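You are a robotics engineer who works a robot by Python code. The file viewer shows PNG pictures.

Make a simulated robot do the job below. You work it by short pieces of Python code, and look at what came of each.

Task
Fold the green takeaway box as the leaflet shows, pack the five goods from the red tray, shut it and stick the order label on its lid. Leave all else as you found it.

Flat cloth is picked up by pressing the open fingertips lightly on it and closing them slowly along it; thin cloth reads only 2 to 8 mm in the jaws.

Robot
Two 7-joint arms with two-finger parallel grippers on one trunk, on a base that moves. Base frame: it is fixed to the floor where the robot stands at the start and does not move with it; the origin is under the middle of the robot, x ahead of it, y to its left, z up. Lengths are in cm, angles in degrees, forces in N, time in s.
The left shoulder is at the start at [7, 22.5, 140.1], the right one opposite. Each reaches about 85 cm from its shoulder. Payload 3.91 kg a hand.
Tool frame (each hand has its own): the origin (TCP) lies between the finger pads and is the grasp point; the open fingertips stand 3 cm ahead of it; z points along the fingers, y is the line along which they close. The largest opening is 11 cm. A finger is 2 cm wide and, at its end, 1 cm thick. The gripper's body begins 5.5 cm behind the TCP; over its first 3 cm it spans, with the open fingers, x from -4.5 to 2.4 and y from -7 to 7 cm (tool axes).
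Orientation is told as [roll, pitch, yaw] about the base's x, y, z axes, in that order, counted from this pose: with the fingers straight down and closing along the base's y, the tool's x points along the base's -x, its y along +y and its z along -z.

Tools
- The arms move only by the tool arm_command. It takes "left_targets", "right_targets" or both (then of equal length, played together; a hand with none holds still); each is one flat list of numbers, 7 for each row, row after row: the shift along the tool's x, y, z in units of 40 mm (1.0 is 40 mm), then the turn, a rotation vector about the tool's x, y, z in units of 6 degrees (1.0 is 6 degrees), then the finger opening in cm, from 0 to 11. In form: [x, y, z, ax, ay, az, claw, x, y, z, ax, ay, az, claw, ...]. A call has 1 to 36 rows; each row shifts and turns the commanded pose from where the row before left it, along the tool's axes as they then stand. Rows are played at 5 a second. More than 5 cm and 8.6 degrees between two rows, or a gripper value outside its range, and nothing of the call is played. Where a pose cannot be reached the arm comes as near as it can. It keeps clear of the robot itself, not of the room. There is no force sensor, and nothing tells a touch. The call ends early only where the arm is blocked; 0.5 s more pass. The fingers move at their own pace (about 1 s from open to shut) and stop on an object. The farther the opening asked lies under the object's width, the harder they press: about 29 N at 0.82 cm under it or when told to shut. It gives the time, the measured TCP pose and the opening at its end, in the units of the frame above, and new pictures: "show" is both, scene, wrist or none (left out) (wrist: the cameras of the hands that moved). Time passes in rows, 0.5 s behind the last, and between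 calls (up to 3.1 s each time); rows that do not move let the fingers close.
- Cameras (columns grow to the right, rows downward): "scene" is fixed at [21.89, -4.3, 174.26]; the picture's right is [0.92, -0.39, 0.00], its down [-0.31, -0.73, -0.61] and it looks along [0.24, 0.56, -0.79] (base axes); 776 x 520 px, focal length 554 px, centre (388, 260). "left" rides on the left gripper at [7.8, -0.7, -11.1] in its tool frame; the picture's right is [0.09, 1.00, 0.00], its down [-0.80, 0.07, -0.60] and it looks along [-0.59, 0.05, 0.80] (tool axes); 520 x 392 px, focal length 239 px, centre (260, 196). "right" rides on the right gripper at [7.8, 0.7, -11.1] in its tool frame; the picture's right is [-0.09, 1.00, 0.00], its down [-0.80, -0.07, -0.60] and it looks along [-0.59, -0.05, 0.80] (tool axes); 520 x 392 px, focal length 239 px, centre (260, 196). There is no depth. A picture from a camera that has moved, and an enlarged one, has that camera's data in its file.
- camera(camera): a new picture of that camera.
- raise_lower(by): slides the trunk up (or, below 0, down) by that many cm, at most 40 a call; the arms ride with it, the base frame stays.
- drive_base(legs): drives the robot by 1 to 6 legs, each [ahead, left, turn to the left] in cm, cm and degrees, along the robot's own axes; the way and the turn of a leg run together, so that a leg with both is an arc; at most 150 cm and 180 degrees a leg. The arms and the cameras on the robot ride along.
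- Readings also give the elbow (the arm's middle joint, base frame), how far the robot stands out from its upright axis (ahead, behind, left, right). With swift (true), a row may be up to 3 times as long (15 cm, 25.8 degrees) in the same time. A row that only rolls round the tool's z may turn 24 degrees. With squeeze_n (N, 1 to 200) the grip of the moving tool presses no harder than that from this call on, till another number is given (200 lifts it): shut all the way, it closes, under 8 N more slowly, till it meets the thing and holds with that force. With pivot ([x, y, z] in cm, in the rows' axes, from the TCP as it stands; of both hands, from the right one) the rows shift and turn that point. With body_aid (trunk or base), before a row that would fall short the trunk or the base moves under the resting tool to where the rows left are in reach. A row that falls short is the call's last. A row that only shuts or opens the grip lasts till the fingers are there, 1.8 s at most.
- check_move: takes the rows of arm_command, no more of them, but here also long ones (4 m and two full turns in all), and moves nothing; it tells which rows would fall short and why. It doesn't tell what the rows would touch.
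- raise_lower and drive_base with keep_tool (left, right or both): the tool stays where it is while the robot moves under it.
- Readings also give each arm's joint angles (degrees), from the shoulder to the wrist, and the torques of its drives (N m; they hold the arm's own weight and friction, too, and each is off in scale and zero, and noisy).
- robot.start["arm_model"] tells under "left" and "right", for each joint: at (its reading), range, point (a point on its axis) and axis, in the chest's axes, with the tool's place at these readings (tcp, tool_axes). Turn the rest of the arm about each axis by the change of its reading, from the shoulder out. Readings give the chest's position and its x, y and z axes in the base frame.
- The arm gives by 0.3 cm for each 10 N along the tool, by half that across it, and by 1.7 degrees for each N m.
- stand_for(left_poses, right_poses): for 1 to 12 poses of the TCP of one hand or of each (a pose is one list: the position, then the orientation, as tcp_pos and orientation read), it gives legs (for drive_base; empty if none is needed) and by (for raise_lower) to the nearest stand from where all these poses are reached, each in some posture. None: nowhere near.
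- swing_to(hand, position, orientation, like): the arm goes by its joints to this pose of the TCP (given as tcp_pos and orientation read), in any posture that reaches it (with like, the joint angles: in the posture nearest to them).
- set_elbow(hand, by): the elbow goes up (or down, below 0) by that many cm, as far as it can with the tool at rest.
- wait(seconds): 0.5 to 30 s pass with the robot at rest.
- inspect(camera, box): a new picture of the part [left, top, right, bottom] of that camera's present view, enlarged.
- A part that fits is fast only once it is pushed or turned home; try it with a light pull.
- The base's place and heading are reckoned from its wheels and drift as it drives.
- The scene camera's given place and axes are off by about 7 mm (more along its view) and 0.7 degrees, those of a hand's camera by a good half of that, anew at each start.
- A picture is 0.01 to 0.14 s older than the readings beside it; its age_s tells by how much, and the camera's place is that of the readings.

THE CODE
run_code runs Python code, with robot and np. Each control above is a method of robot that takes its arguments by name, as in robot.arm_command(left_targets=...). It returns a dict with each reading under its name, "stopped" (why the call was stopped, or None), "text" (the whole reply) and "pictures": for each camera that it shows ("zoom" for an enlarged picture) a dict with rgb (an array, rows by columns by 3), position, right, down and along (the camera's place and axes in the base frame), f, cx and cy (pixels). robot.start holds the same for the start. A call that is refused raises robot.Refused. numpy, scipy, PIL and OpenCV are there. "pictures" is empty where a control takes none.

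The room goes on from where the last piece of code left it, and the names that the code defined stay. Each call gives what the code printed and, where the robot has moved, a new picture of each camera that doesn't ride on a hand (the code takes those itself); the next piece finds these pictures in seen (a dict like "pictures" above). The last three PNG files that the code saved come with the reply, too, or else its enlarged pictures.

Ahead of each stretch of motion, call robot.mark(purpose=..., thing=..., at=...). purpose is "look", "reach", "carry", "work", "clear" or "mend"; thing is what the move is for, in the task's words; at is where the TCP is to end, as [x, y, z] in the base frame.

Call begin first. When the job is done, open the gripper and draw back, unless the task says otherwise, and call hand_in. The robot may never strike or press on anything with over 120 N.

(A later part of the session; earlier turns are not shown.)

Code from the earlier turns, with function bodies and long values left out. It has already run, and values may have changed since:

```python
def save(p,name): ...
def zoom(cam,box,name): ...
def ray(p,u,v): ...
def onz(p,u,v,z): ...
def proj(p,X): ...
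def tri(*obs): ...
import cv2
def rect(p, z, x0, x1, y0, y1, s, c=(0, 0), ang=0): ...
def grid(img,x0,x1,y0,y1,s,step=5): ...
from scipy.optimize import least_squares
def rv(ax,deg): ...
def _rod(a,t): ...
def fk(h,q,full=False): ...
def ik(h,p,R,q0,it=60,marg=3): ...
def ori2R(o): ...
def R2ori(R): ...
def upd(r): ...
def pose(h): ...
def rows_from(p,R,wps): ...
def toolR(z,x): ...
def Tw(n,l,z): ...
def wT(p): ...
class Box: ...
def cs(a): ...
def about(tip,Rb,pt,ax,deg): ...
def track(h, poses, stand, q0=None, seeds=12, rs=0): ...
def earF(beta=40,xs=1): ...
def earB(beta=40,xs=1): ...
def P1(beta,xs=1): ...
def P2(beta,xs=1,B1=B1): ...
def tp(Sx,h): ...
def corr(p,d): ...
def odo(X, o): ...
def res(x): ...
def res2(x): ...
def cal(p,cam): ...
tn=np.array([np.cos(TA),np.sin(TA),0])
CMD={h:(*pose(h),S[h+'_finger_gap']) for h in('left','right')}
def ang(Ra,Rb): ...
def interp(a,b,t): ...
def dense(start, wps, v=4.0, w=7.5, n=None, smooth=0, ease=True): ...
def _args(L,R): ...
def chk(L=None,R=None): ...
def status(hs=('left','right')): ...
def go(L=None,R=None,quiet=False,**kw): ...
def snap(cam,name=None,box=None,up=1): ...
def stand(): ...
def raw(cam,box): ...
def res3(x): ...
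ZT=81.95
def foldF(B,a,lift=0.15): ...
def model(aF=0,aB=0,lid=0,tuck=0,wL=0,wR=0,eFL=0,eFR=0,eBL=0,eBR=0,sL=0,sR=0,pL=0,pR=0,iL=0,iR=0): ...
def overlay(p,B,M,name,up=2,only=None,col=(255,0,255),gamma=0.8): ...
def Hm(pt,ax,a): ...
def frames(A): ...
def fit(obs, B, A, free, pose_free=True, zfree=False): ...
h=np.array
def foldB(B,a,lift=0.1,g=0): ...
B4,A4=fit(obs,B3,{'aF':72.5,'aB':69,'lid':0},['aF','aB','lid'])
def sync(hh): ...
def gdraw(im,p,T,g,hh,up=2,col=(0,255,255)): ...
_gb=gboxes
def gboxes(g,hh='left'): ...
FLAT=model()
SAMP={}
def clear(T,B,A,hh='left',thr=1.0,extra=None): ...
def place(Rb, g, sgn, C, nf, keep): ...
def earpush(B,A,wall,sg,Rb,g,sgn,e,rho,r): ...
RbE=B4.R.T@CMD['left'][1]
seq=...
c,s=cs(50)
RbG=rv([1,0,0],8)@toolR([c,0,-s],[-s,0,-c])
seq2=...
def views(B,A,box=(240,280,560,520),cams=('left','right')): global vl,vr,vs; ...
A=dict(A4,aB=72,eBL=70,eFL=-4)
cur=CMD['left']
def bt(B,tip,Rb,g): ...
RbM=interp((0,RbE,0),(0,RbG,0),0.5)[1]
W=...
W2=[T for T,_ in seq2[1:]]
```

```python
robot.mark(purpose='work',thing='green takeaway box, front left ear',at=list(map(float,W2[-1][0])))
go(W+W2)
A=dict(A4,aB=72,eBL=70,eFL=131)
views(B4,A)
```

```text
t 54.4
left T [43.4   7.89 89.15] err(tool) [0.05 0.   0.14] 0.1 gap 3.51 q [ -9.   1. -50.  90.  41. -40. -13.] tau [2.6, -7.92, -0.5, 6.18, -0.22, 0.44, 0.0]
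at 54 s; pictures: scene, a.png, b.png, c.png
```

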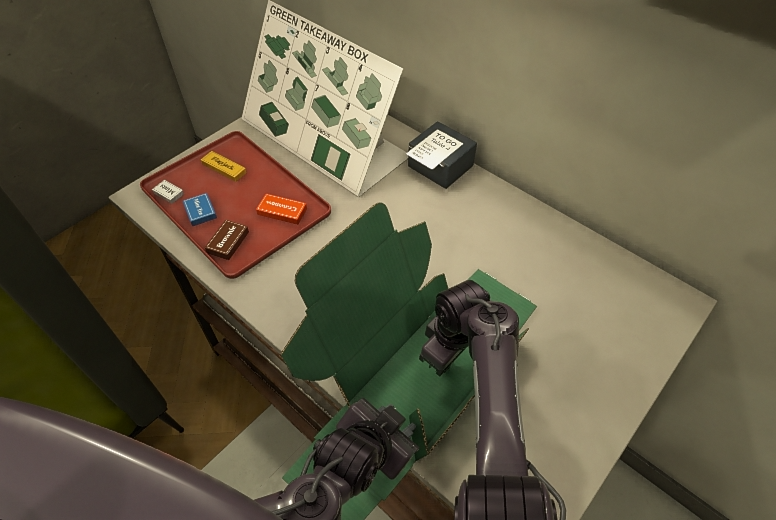

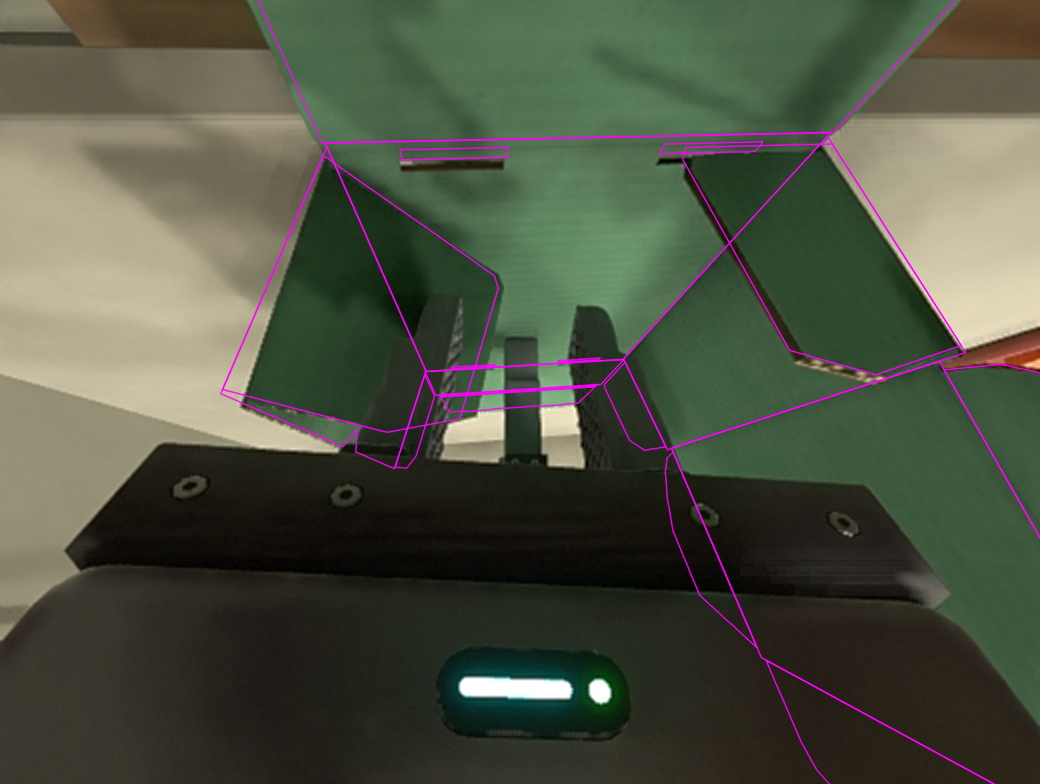

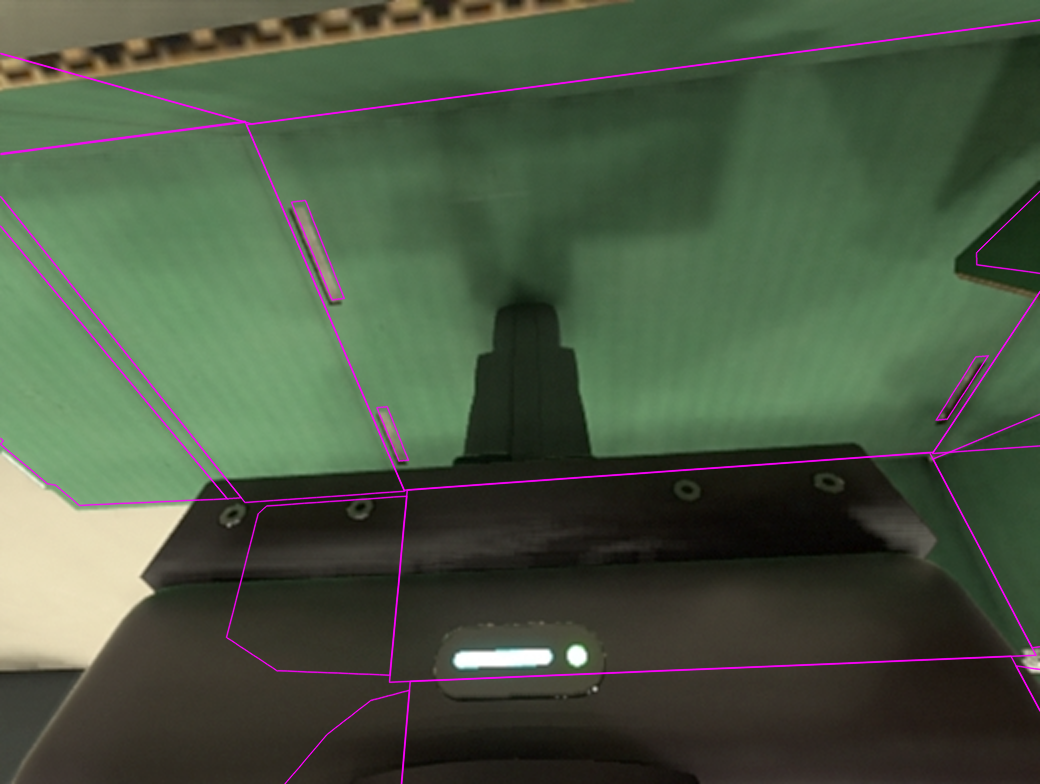

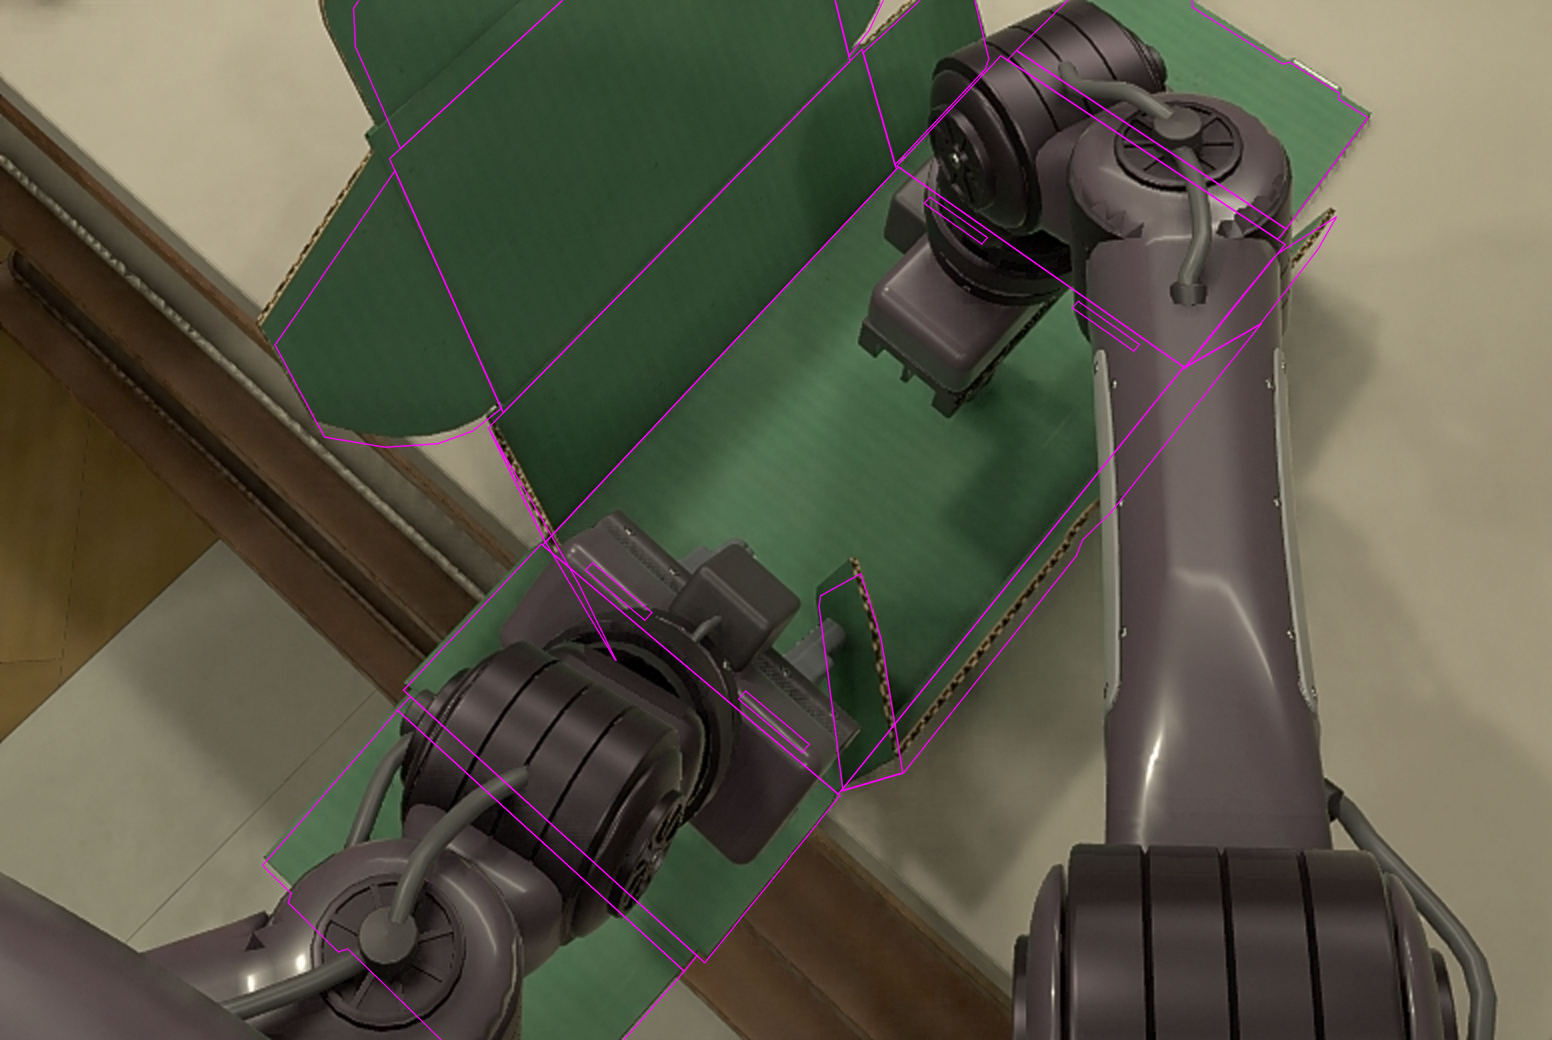

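```python
def Rside(tau,sg=-1):
    c,s=cs(tau);return toolR([-sg*s,0,-c],[0,-1,0])
def corner(Rb,g,sgn,nf):
    # the tip corner of one finger that meets a face of normal nf
    K=np.array([Rb@h([0,y_,z_]) for y_,z_ in((sgn*g/2,0),(sgn*(g/2+0.75),0),(sgn*(g/2+1.0),-0.3))]);d=K@nf
    wgt=np.exp(-(d-d.min())/0.12);k=(K*wgt[:,None]).sum(0)/wgt.sum();return k-nf*((k@nf)-d.min())
def sideA(A,sg,psi,Phi):
    nm='L' if sg<0 else 'R';A2=dict(A);A2.update({'s'+nm:psi,'p'+nm:Phi/2,'i'+nm:Phi/2});return A2
def roll(B,A,sg,Phi,rho,g=None,wo=None,uo=12.25,v=0):
    nm='L' if sg<0 else 'R';A2=sideA(A,sg,90,Phi);F=frames(A2)['inner'+nm]
    Ci=(F@h([sg*(20.25+rho),v,-0.15,1]))[:3];ni=-F[:3,2];no=h([sg,0,0.]);si=-1 if sg<0 else 1
    def rs(x):
        Rb=Rside(x[2],sg);t=h([x[0],v,x[1]]);a=t+corner(Rb,x[3],si,ni)-Ci;b=t+corner(Rb,x[3],-si,no)
        return [a[0],a[2],b[0]-sg*uo,(x[3]-g) if g is not None else (b[2]-wo)]
    x=least_squares(rs,[sg*9,6,max(0,80-Phi*0.55),7]).x
    return bt(B,(x[0],v,x[1]),Rside(x[2],sg),x[3]),A2,x
def raise_(B,A,sg,psi,rho,tau,g,v=0):
    nm='L' if sg<0 else 'R';A2=sideA(A,sg,psi,0);F=frames(A2)['inner'+nm];Rb=Rside(tau,sg);si=-1 if sg<0 else 1
    C=(F@h([sg*(11.7+rho),v,-0.15,1]))[:3];nf=-F[:3,2]
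    off=max(0,(15.92-rho)*np.tan(np.radians(90-tau-psi))+0.3) if 90-tau-psi>-5 else 0
    return bt(B,C+nf*off-corner(Rb,g,si,nf),Rb,g),A2
A=dict(A4,aF=71,aB=70,eBL=70,eFL=70)
cur=CMD['left']
st1=[raise_(B4,A,-1,psi,rho,tau,8) for psi,rho,tau in[(-2,13.3,64),(6,13.2,65),(16,13,67),(27,12.8,69),(38,12.6,71),(49,12.4,73),(60,12.3,76),(70,12.2,79),(80,12.2,81),(88,12.2,82)]]
for T,A2 in st1: print(A2['sL'],B4.inv(T[0]+3*T[1][:,2]),clear(T,B4,A2))
st2=[roll(B4,A,-1,Phi,rho,g=8) for Phi,rho in[(18,4.0),(30,4.2),(42,4.5),(54,4.7),(66,4.9),(78,5.1),(90,5.2),(100,5.3)]]
st3=[roll(B4,A,-1,Phi,rho,wo=wo) for Phi,rho,wo in[(110,5.3,4.1),(120,5.3,4.0),(130,5.4,3.7),(140,5.4,3.3),(150,5.5,2.9),(160,5.6,2.5),(168,5.7,2.2)]]
for T,A2,x in st2+st3: print(A2['pL']*2,x,clear(T,B4,dict(A2,eBL=90,eFL=90,aF=80,aB=80)))
pre=bt(B4,B4.inv(st1[0][0][0]+3*st1[0][0][1][:,2])+h([-4.3,0,0.6]),Rside(62),8)
W0=dense(cur,[bt(B4,(-17,-1.5,7),RbG,4),bt(B4,(-29,0,7.5),interp((0,RbG,0),(0,Rside(58),0),0.7)[1],6),bt(B4,(-33,0,1),Rside(60),8),pre,st1[0][0]],smooth=1,v=4,w=8)
for T in W0: print(B4.inv(T[0]+3*T[1][:,2]),clear(T,B4,A,thr=1.5))
allW=W0+[T for T,_ in st1[1:]]+[T for T,_,_ in st2+st3]
chk(allW)
```

```text
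-2 [-26.86  -0.    -6.93] {'innerL/tip-': 0.8, 'innerL/fin-': -0.2}
6 [-26.83  -0.    -4.66] {'innerL/tip-': 0.6, 'innerL/fin-': -0.2}
16 [-26.12   0.    -1.91] {'innerL/tip-': 0.5, 'innerL/fin-': -0.2}
27 [-24.73   0.     0.92] {'innerL/tip-': -0.0, 'innerL/fin-': -0.2}
38 [-23.13   0.     2.87] {'innerL/tip-': 0.0, 'innerL/fin-': 0.2}
49 [-21.22  -0.     4.51] {'innerL/tip-': -0.1, 'innerL/fin-': 0.7}
60 [-19.05   0.     5.83] {'innerL/tip-': -0.1}
70 [-16.9   -0.     6.68] {'innerL/tip-': -0.1}
80 [-14.71  -0.     7.32] {'innerL/tip-': 0.0}
88 [-12.94   0.     7.63] {'earBL/tip+': 0.4, 'earFL/tip+': 0.4, 'innerL/tip-': 0.0}
18.0 [-11.42   8.22  77.96   8.  ] {'earBL/tip+': 0.6, 'earFL/tip+': 0.6, 'outerL/tip+': 0.4, 'innerL/tip-': 0.0}
30.0 [-10.94   8.3   70.96   8.  ] {'earBL/tip+': 0.6, 'earFL/tip+': 0.6, 'outerL/tip+': 0.4, 'innerL/tip-': 0.0}
42.0 [-10.44   8.29  63.12   8.  ] {'earBL/tip+': 0.6, 'earFL/tip+': 0.6, 'outerL/tip+': 0.4, 'innerL/tip-': 0.1}
54.0 [-9.99  8.01 55.63  8.  ] {'earBL/tip+': 0.6, 'earFL/tip+': 0.6, 'outerL/tip+': 0.4, 'innerL/tip-': 0.0}
66.0 [-9.6   7.55 48.5   8.  ] {'earBL/tip+': 0.6, 'earFL/tip+': 0.6, 'outerL/tip+': 0.4, 'innerL/tip-': 0.1}
78.0 [-9.29  6.91 42.26  8.  ] {'earBL/tip+': 0.6, 'earFL/tip+': 0.6, 'outerL/tip+': 0.4, 'innerL/tip-': 0.0}
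90.0 [-9.13  5.99 38.82  8.  ] {'earBL/tip+': 0.6, 'earFL/tip+': 0.6, 'outerL/tip+': 0.4, 'innerL/tip-': 0.0}
100.0 [-9.09  5.08 37.74  8.  ] {'earBL/tip+': 0.6, 'earFL/tip+': 0.6, 'outerL/tip+': 0.5, 'innerL/tip-': 0.1}
110.0 [-9.18  5.34 21.99  6.63] {'earBL/tip+': 0.6, 'earFL/tip+': 0.6, 'outerL/tip+': 0.5, 'innerL/tip-': 0.1}
120.0 [-9.34  4.84 16.13  6.05] {'earBL/tip+': 0.6, 'earFL/tip+': 0.6, 'outerL/tip+': 0.4, 'innerL/tip-': 0.1}
130.0 [-9.54  4.25 11.4   5.52] {'earBL/tip+': 0.6, 'earFL/tip+': 0.6, 'outerL/tip+': 0.4, 'outerL/fin+': 0.9, 'innerL/tip-': 0.1}
140.0 [-9.85  3.68  8.9   4.85] {'earBL/tip+': 0.6, 'earBL/fin+': 1.0, 'earFL/tip+': 0.6, 'earFL/fin+': 1.0, 'outerL/tip+': 0.4, 'outerL/fin+': 0.8, 'innerL/tip-': 0.1}
150.0 [-10.2    3.12   6.17   4.13] {'earBL/tip+': 0.6, 'earBL/fin+': 0.8, 'earFL/tip+': 0.6, 'earFL/fin+': 0.8, 'outerL/tip+': 0.4, 'outerL/fin+': 0.7, 'spineL/fin+': 0.9, 'innerL/tip-': 0.1, 'innerL/fin-': 1.0}
160.0 [-10.6    2.63   4.53   3.31] {'earBL/tip+': 0.6, 'earBL/fin+': 0.8, 'earFL/tip+': 0.6, 'earFL/fin+': 0.8, 'outerL/tip+': 0.4, 'outerL/fin+': 0.6, 'spineL/fin+': 0.8, 'innerL/tip-': 0.0, 'innerL/fin-': 0.7}
168.0 [-10.96   2.29   3.97   2.58] {'earBL/tip+': 0.6, 'earBL/fin+': 0.7, 'earFL/tip+': 0.6, 'earFL/fin+': 0.7, 'outerL/tip+': 0.4, 'outerL/fin+': 0.6, 'spineL/fin+': 0.8, 'spineL/fin-': 0.8, 'innerL/tip-': 0.0, 'innerL/fin-': 0.4}
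[-10.92  -2.14   5.43] {'earFL/tip-': -0.1, 'earFL/fin-': -0.8}
[-14.58  -1.76   6.38] {'earFL/tip-': 0.1, 'earFL/fin-': 1.5}
[-16.98  -1.51   6.71] {}
[-19.22  -1.27   6.98] {}
[-20.88  -1.09   7.1 ] {}
[-22.22  -0.94   7.16] {}
[-23.55  -0.78   7.21] {}
[-24.88  -0.6    7.28] {}
[-26.2   -0.43   7.27] {}
[-27.43  -0.31   6.81] {}
[-28.67  -0.18   6.36] {}
[-29.9   -0.03   5.91] {}
[-30.94  -0.03   4.34] {}
[-31.96  -0.02   2.68] {}
[-32.52  -0.    -0.74] {}
[-31.65   0.    -4.38] {'innerL/tip-': 1.5}
[-28.94  -0.    -6.64] {'innerL/tip-': 1.4, 'innerL/fin-': 1.0}
[-26.86   0.    -6.93] {'innerL/tip-': 1.3, 'innerL/fin-': 0.3}
check 42 rows: every row is in reach
at 54 s; pictures: scene
```

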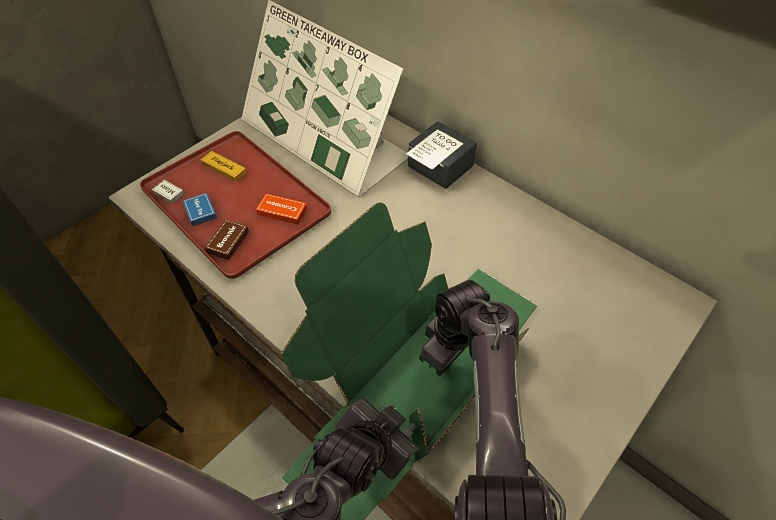

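```python
W=W0+[T for T,_ in st1[1:]]+[st2[0][0]]
robot.mark(purpose='work',thing='green takeaway box, left side wall',at=list(map(float,W[-1][0])))
go(W);status(['right'])
A=dict(st2[0][1],eBL=90,eFL=90)
views(B4,A)
```

```text
t 60.5
left T [40.05 10.66 90.83] err(tool) [-0.18  0.06  0.28] 0.3 gap 7.98 q [-26.   5. -34.  88.  16.  16.  87.] tau [0.92, -5.72, -1.06, 6.31, -0.17, 0.67, -0.05]
right T [59.41  9.79 85.37] err(tool) [-0.32 -0.32 -0.59] 0.1 gap 0.01 q [ 33.  -2. -19.  43. -35. -68. -19.] tau [17.35, -0.87, 0.58, 7.29, 0.19, 0.05, 0.02]
at 61 s; pictures: scene, a.png, b.png, c.png
```

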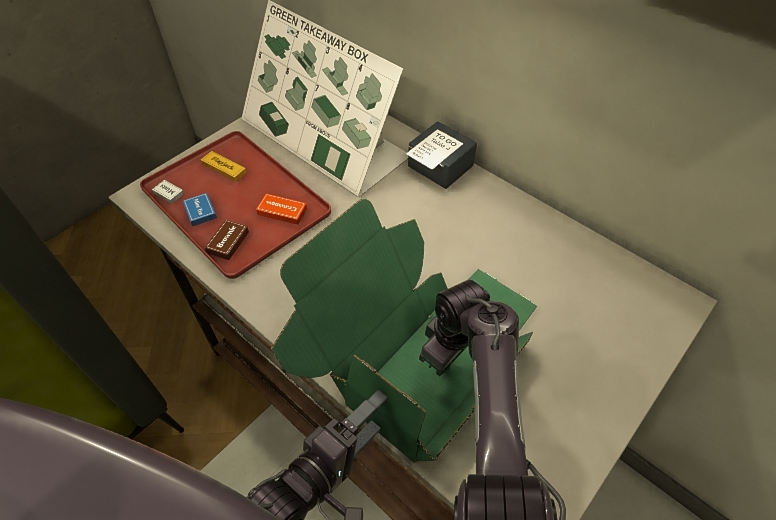

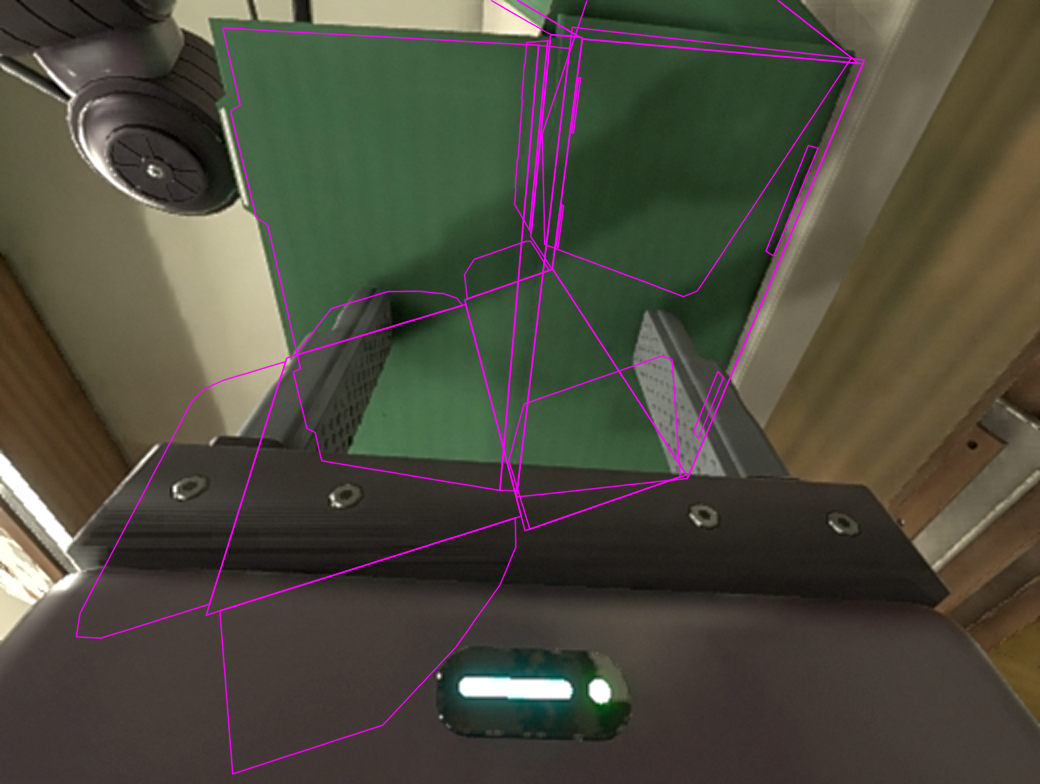

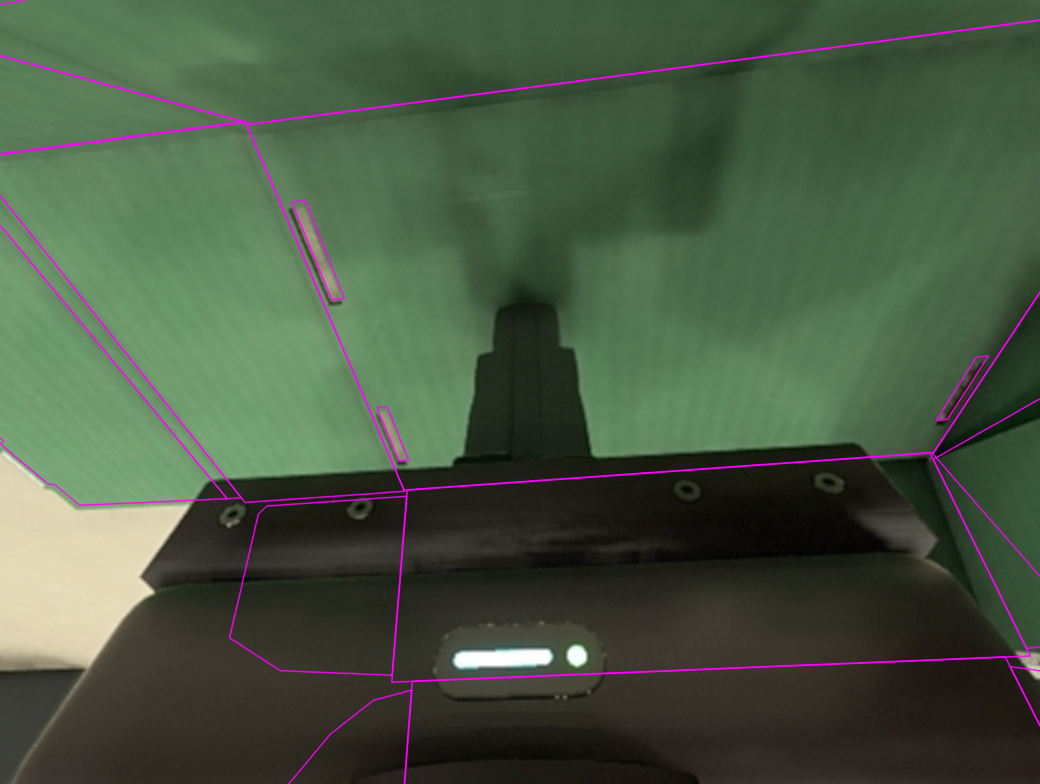

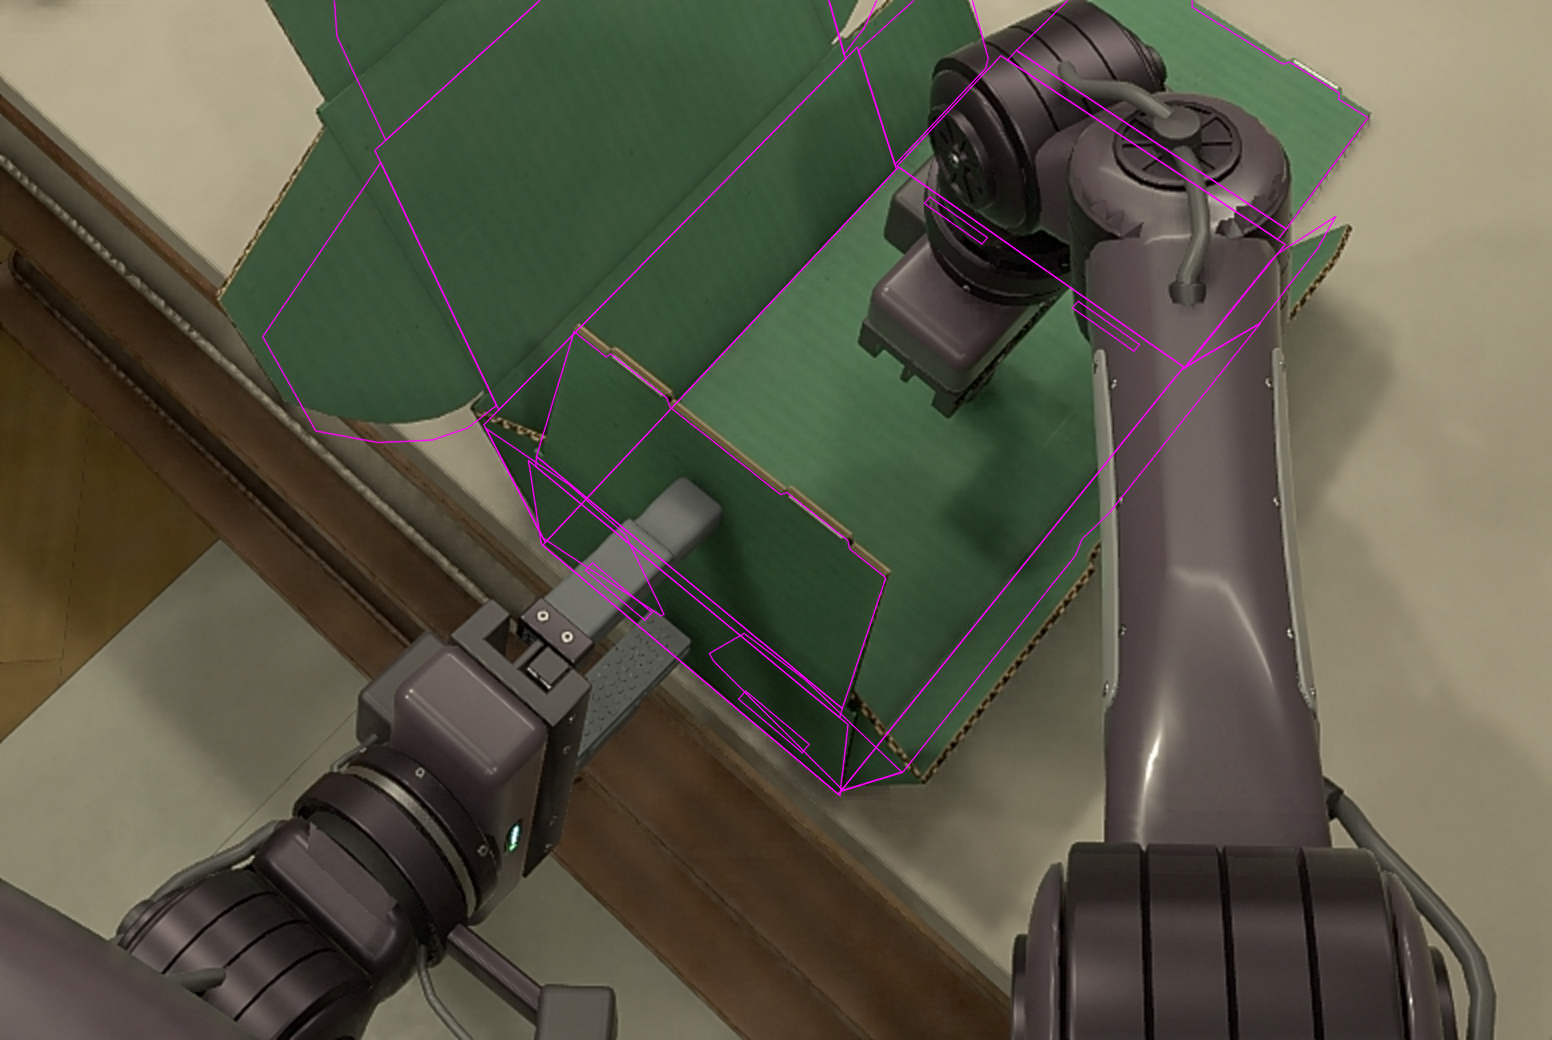

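```python
za=snap('scene','a.png',[320,345,460,475])
zb=snap('right','b.png',[400,100,520,392],up=2)
zc=snap('left','c.png',[200,0,460,120],up=2)
```

```text
at 61 s; pictures: a.png, b.png, c.png
```

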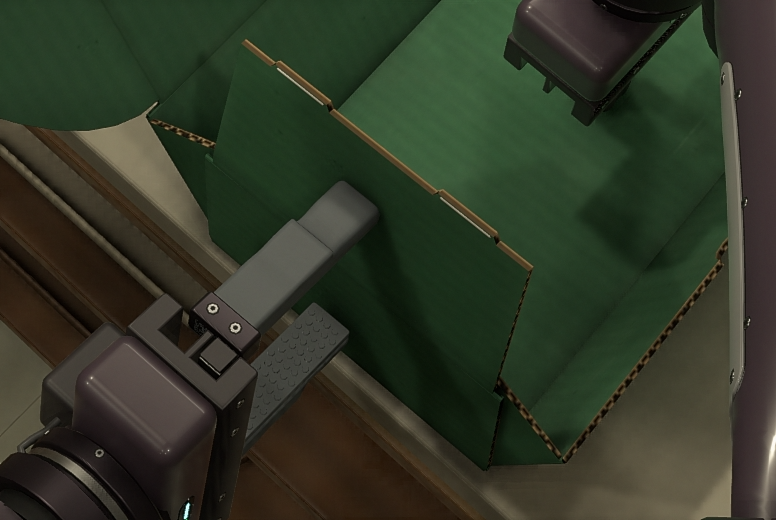

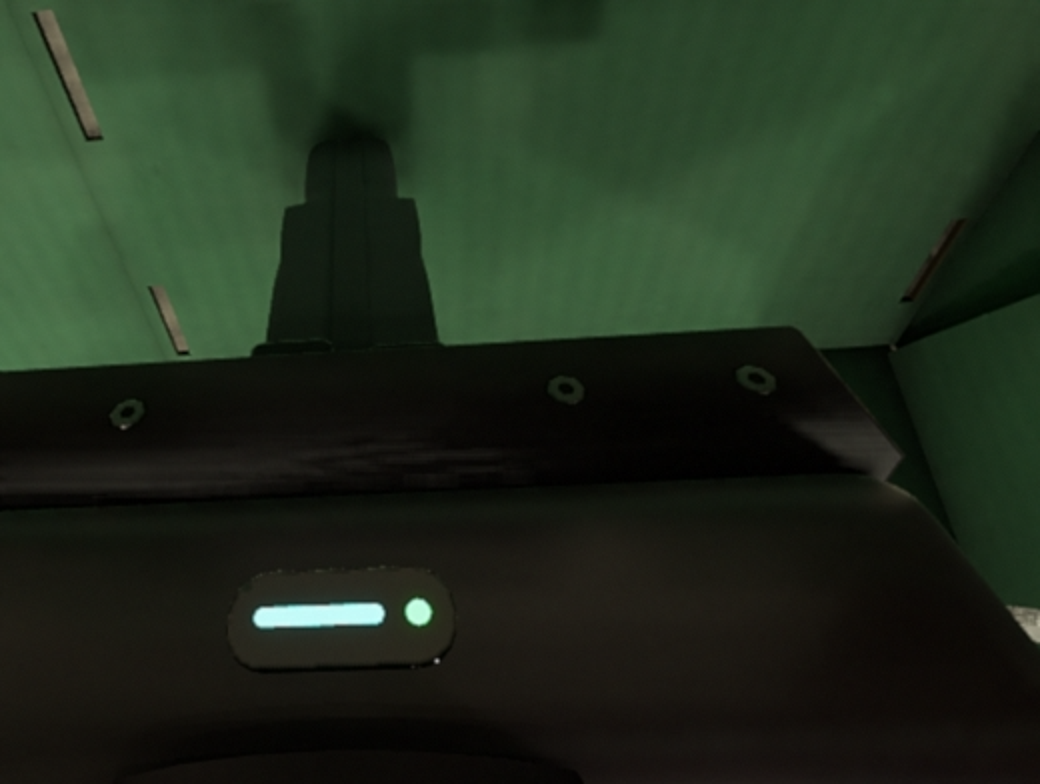

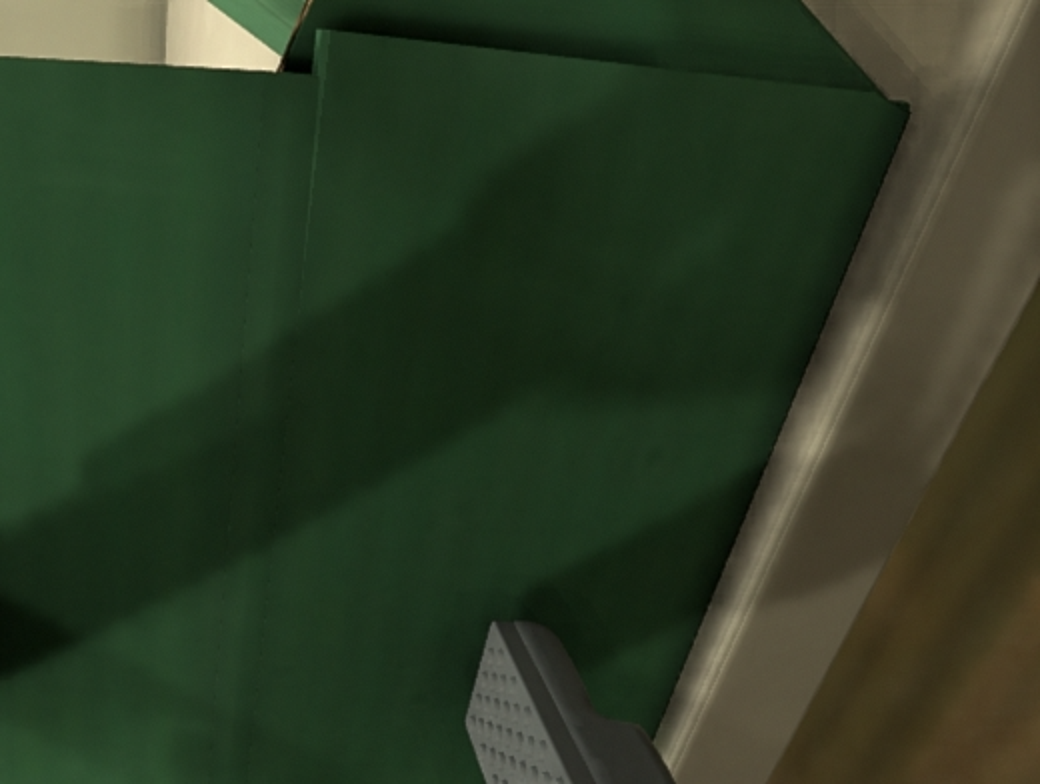

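```python
obs=[(vs,'front',(18.68,-13.5,0),h([1349,227])/2),(vs,'lid',(-17.43,27.27,0),h([219,296])/2),(za,'back',(-11.55,15.2,0),h([152,119])),(za,'front',(-11.55,-15.2,0),h([565,460])),
(za,'innerL',(-27.62,7.05,0),h([246,42])),(za,'innerL',(-27.62,-7.05,0),h([532,268])),(zc,'outerL',(-19.55,-7.73,-.15),h([318,30])/2),(za,'outerL',(-19.55,7.73,-.15),h([207,156])),(za,'outerL',(-19.55,-7.73,-.15),h([497,396]))]
_,A5=fit(obs,B4,dict(A,aF=63,aB=63),['aF','aB','lid','sL','iL'],pose_free=False)
for wall,px,sv in(('B',(214,145),1),('F',(500,382),-1)):
    for e in(90,95,100,105,110):
        F=frames(dict(A5,**{'e'+wall+'L':e}))['ear'+wall+'L']
        uv=proj(za,[B4.p((F@h([-u_,sv*v_,0,1]))[:3]) for u_,v_ in((11.55,15.1),(16.18,14.78))]);d=uv[1]-uv[0];d/=np.linalg.norm(d)
        print(wall,e,round(float(d[0]*(px[1]-uv[0][1])-d[1]*(px[0]-uv[0][0])),1),(F@h([-16.18,sv*14.78,0,1]))[:3],(F@h([-18.68,sv*13.5,0,1]))[:3])
```

```text
T [54.14 10.76 82.1 ] ang-TA 1.14 {'aF': 64.5, 'aB': 65.4, 'lid': -3.0, 'sL': 94.7, 'iL': 0.1} res cm [-0.07  0.04 -0.06  0.42 -0.07  0.39 -0.15  0.33 -0.05 -0.03  0.03  0.    0.17  0.28  0.04  0.02  0.22  0.11]
B 90 -20.6 [-11.55   6.41   8.41] [-11.55   3.6    8.29]
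B 95 -13.9 [-11.15   6.43   8.4 ] [-10.93   3.63   8.28]
B 100 -7.4 [-10.75   6.47   8.38] [-10.31   3.7    8.24]
B 105 -1.3 [-10.35   6.55   8.34] [-9.7   3.83  8.19]
B 110 4.4 [-9.97  6.66  8.29] [-9.11  4.    8.11]
F 90 18.1 [-11.55  -6.54   8.43] [-11.55  -3.73   8.35]
F 95 9.5 [-11.15  -6.55   8.42] [-10.93  -3.75   8.34]
F 100 1.0 [-10.75  -6.6    8.4 ] [-10.31  -3.83   8.3 ]
F 105 -7.4 [-10.35  -6.68   8.36] [-9.7  -3.95  8.24]
F 110 -15.5 [-9.97 -6.79  8.31] [-9.11 -4.12  8.16]
at 61 s; pictures: none, as the robot has not moved
```

```python
A=dict(A,aF=65,aB=65)
st2=[roll(B4,A,-1,Phi,rho,g=8,uo=12.15) for Phi,rho in[(28,4.1),(40,4.2),(52,4.3),(64,4.4),(75,4.5)]]
for T,A2,x in st2: print(A2['pL']*2,x)
W=[T for T,_,_ in st2]
robot.mark(purpose='work',thing='green takeaway box, left inner wall',at=list(map(float,W[-1][0])))
go(W)
views(B4,st2[-1][1],box=(300,320,500,490))
```

```text
28.0 [-10.99   8.23  73.09   8.  ]
40.0 [-10.55   8.07  66.4    8.  ]
52.0 [-10.15   7.74  59.98   8.  ]
64.0 [-9.81  7.25 54.2   8.  ]
75.0 [-9.57  6.66 49.77  8.  ]
t 61.9
left T [42.38 10.65 90.93] err(tool) [-0.13 -0.25 -0.07] 0.9 gap 8.05 q [-23.  -1. -33.  99.  19. -26.  79.] tau [-0.02, -5.39, -2.21, 4.33, -0.4, -0.22, -0.11]
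at 62 s; pictures: scene, a.png, b.png, c.png
```

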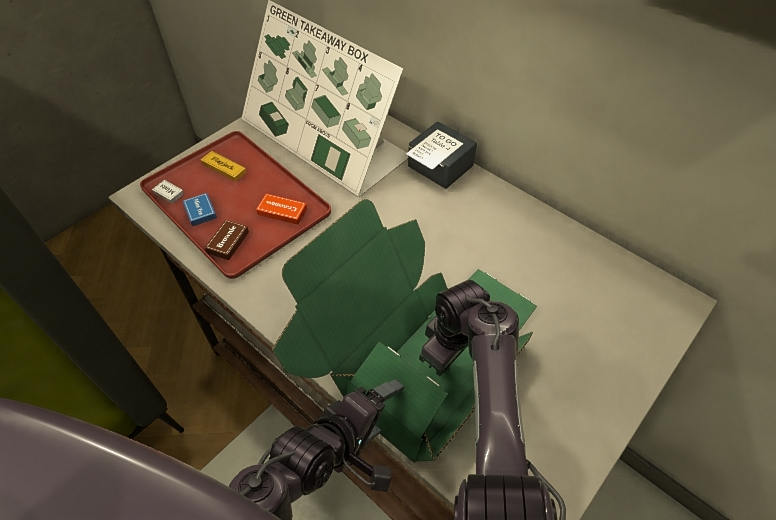

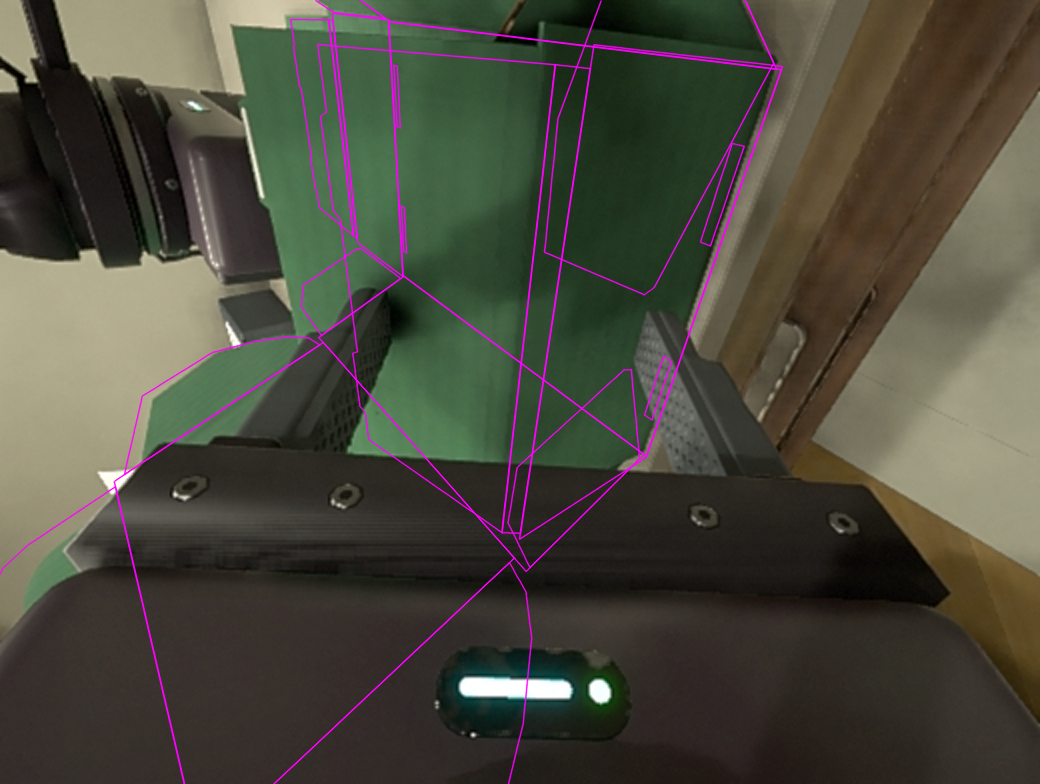

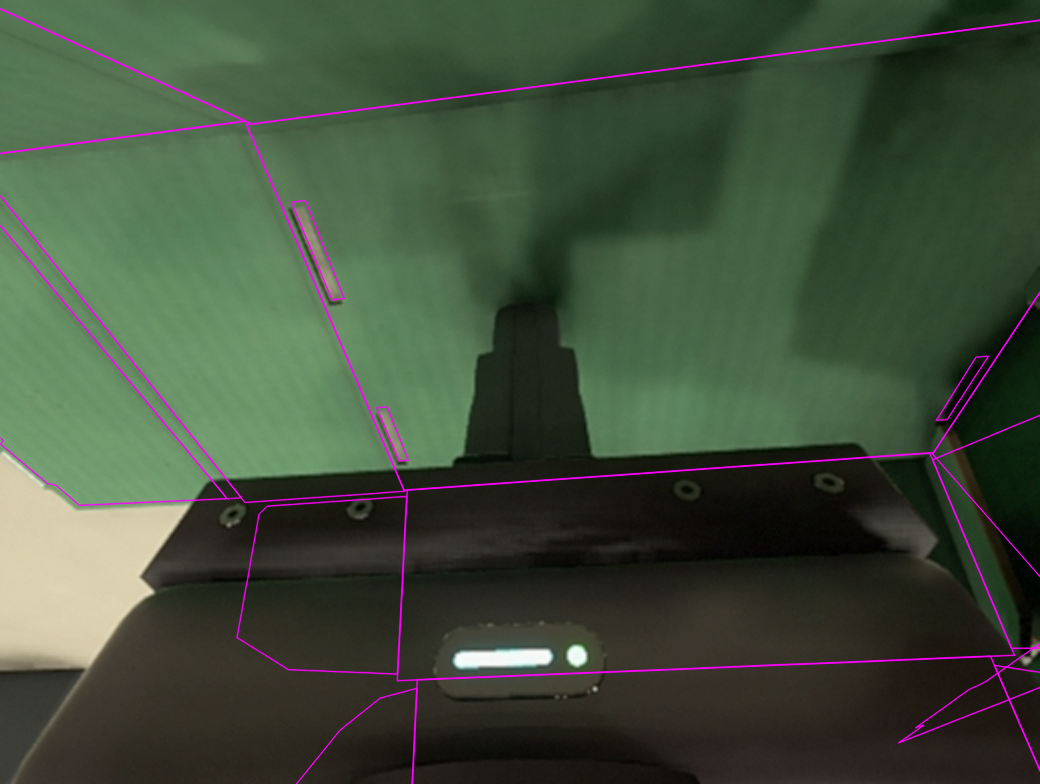

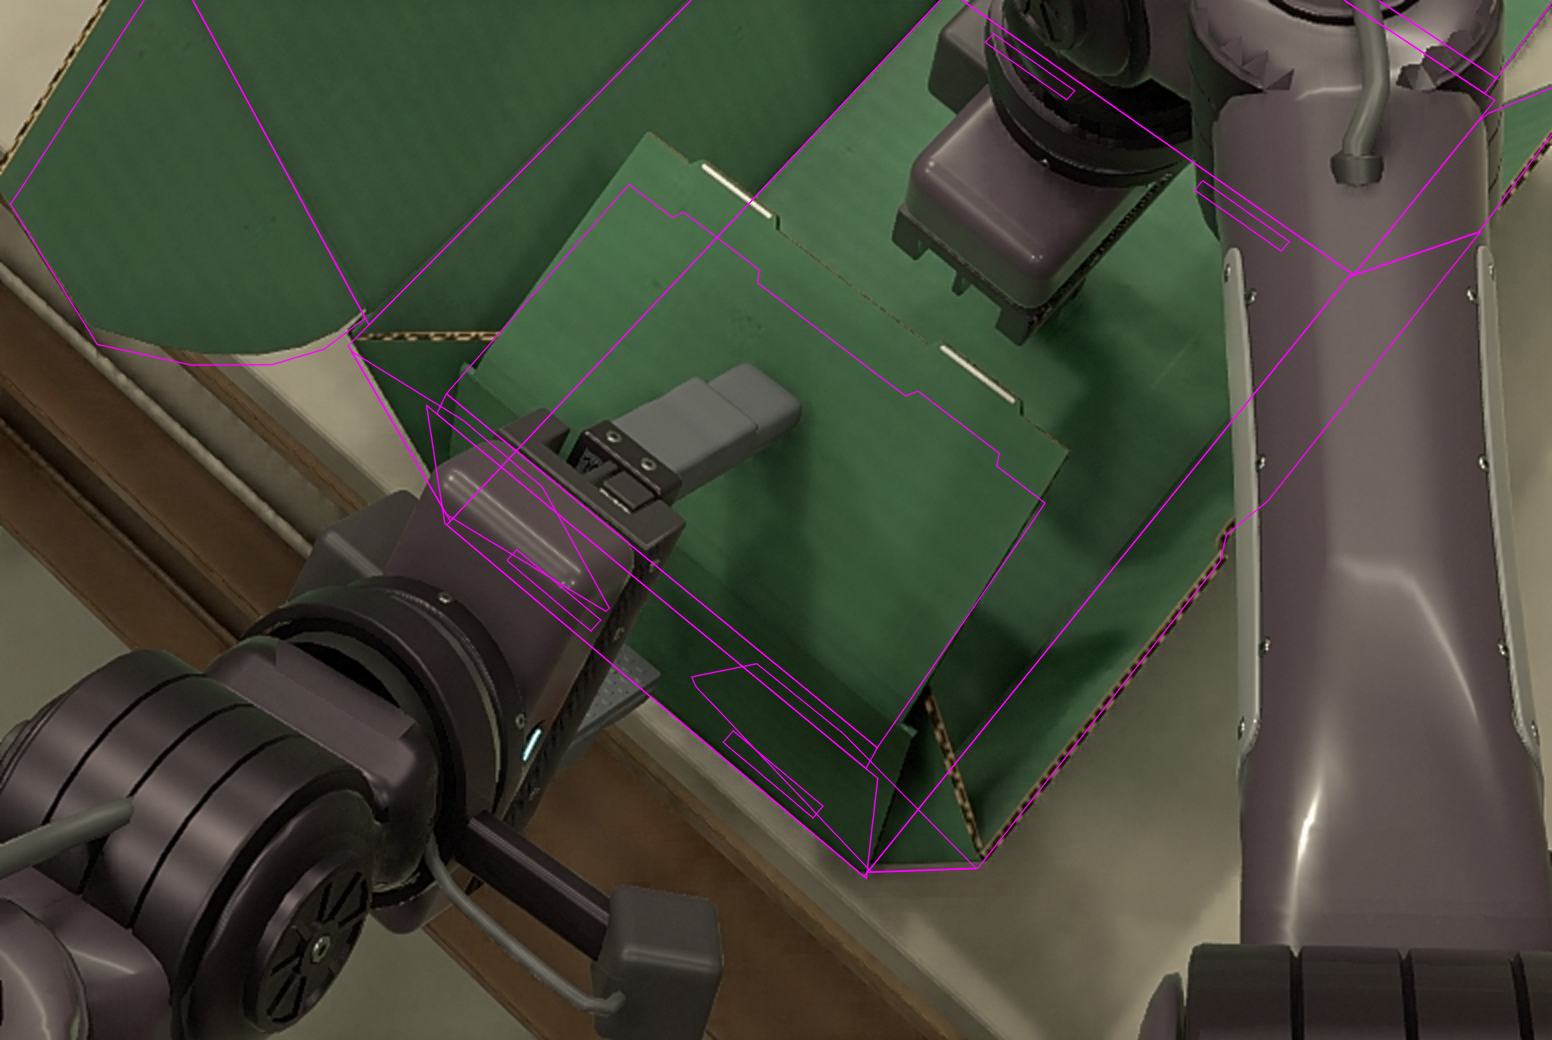

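```python
obs=[(vs,'innerL',(-27.62,7.05,-.15),h([649,132])/2),(vs,'innerL',(-27.62,-7.05,-.15),h([1068,452])/2),(vl,'innerL',(-27.62,-7.05,-.15),h([232,26])/2),
(vl,'outerL',(-19.55,-7.73,-.15),h([540,25])/2),(vs,'outerL',(-19.55,7.73,-.15),h([462,368])/2),(vs,'outerL',(-19.55,-7.73,-.15),h([910,737])/2),
(vs,'back',(-11.55,15.2,0),h([357,336])/2),(vs,'front',(-11.55,-15.2,0),h([984,857])/2)]
_,A5=fit(obs,B4,dict(A,sL=100,pL=25,iL=25),['aF','aB','sL','pL','iL'],pose_free=False)
for wall,px,sv in(('B',(497/2,336/2),1),('F',(930/2,695/2),-1)):
    for e in(105,110,115,120,125,130):
        F=frames(dict(A5,**{'e'+wall+'L':e}))['ear'+wall+'L']
        uv=proj(vs,[B4.p((F@h([-u_,sv*v_,0,1]))[:3]) for u_,v_ in((11.55,15.1),(16.18,14.78))]);d=uv[1]-uv[0];d/=np.linalg.norm(d)
        o=h([357,336] if wall=='B' else [984,857])/2
        print(wall,e,round(float(d[0]*(px[1]-o[1])-d[1]*(px[0]-o[0])),1),(F@h([-16.18,sv*14.78,0,1]))[:3],(F@h([-18.68,sv*13.5,0,1]))[:3])
F=frames(A5);print([(F['innerL']@h([-u_,0,0,1]))[:3] for u_ in(20.25,22,24,27.62)],(F['outerL']@h([-19.55,0,0,1]))[:3])
p,R=pose('left');print([B4.inv(p+R@h([0,y_,3])) for y_ in(-5,-4,4,5)])
zc=snap('left','a.png',[200,0,400,100],up=2);zb=snap('right','b.png',[420,180,520,392],up=2)
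```

```text
T [54.14 10.76 82.1 ] ang-TA 1.14 {'aF': 66.0, 'aB': 66.5, 'sL': 101.7, 'pL': 36.4, 'iL': 10.1} res cm [-0.06 -0.    0.03 -0.02  0.01  0.25  0.17  0.3   0.05  0.04  0.09 -0.02 -0.07  0.42 -0.24  0.19]
B 105 -18.4 [-10.35   6.4    8.32] [-9.7   3.67  8.11]
B 110 -12.3 [-9.97  6.51  8.27] [-9.11  3.84  8.04]
B 115 -6.6 [-9.59  6.65  8.21] [-8.54  4.06  7.94]
B 120 -1.1 [-9.24  6.82  8.14] [-7.99  4.32  7.83]
B 125 4.1 [-8.89  7.02  8.05] [-7.46  4.63  7.69]
B 130 9.0 [-8.57  7.24  7.95] [-6.97  4.98  7.54]
F 105 18.6 [-10.35  -6.47   8.33] [-9.7  -3.74  8.15]
F 110 12.1 [-9.97 -6.58  8.28] [-9.11 -3.92  8.07]
F 115 5.5 [-9.59 -6.72  8.22] [-8.54 -4.13  7.98]
F 120 -1.0 [-9.24 -6.89  8.15] [-7.99 -4.39  7.86]
F 125 -7.4 [-8.89 -7.09  8.06] [-7.46 -4.7   7.72]
F 130 -13.8 [-8.57 -7.32  7.96] [-6.97 -5.05  7.57]
[array([-9.58,  0.  ,  8.15]), array([-8.09,  0.  ,  9.07]), array([-6.39,  0.  , 10.13]), array([-3.31,  0.  , 12.03])] [-10.1    0.     7.69]
[array([-6.25,  0.18, 10.77]), array([-6.89,  0.18, 10.  ]), array([-11.99,   0.14,   3.84]), array([-12.63,   0.13,   3.07])]
at 62 s; pictures: a.png, b.png
```

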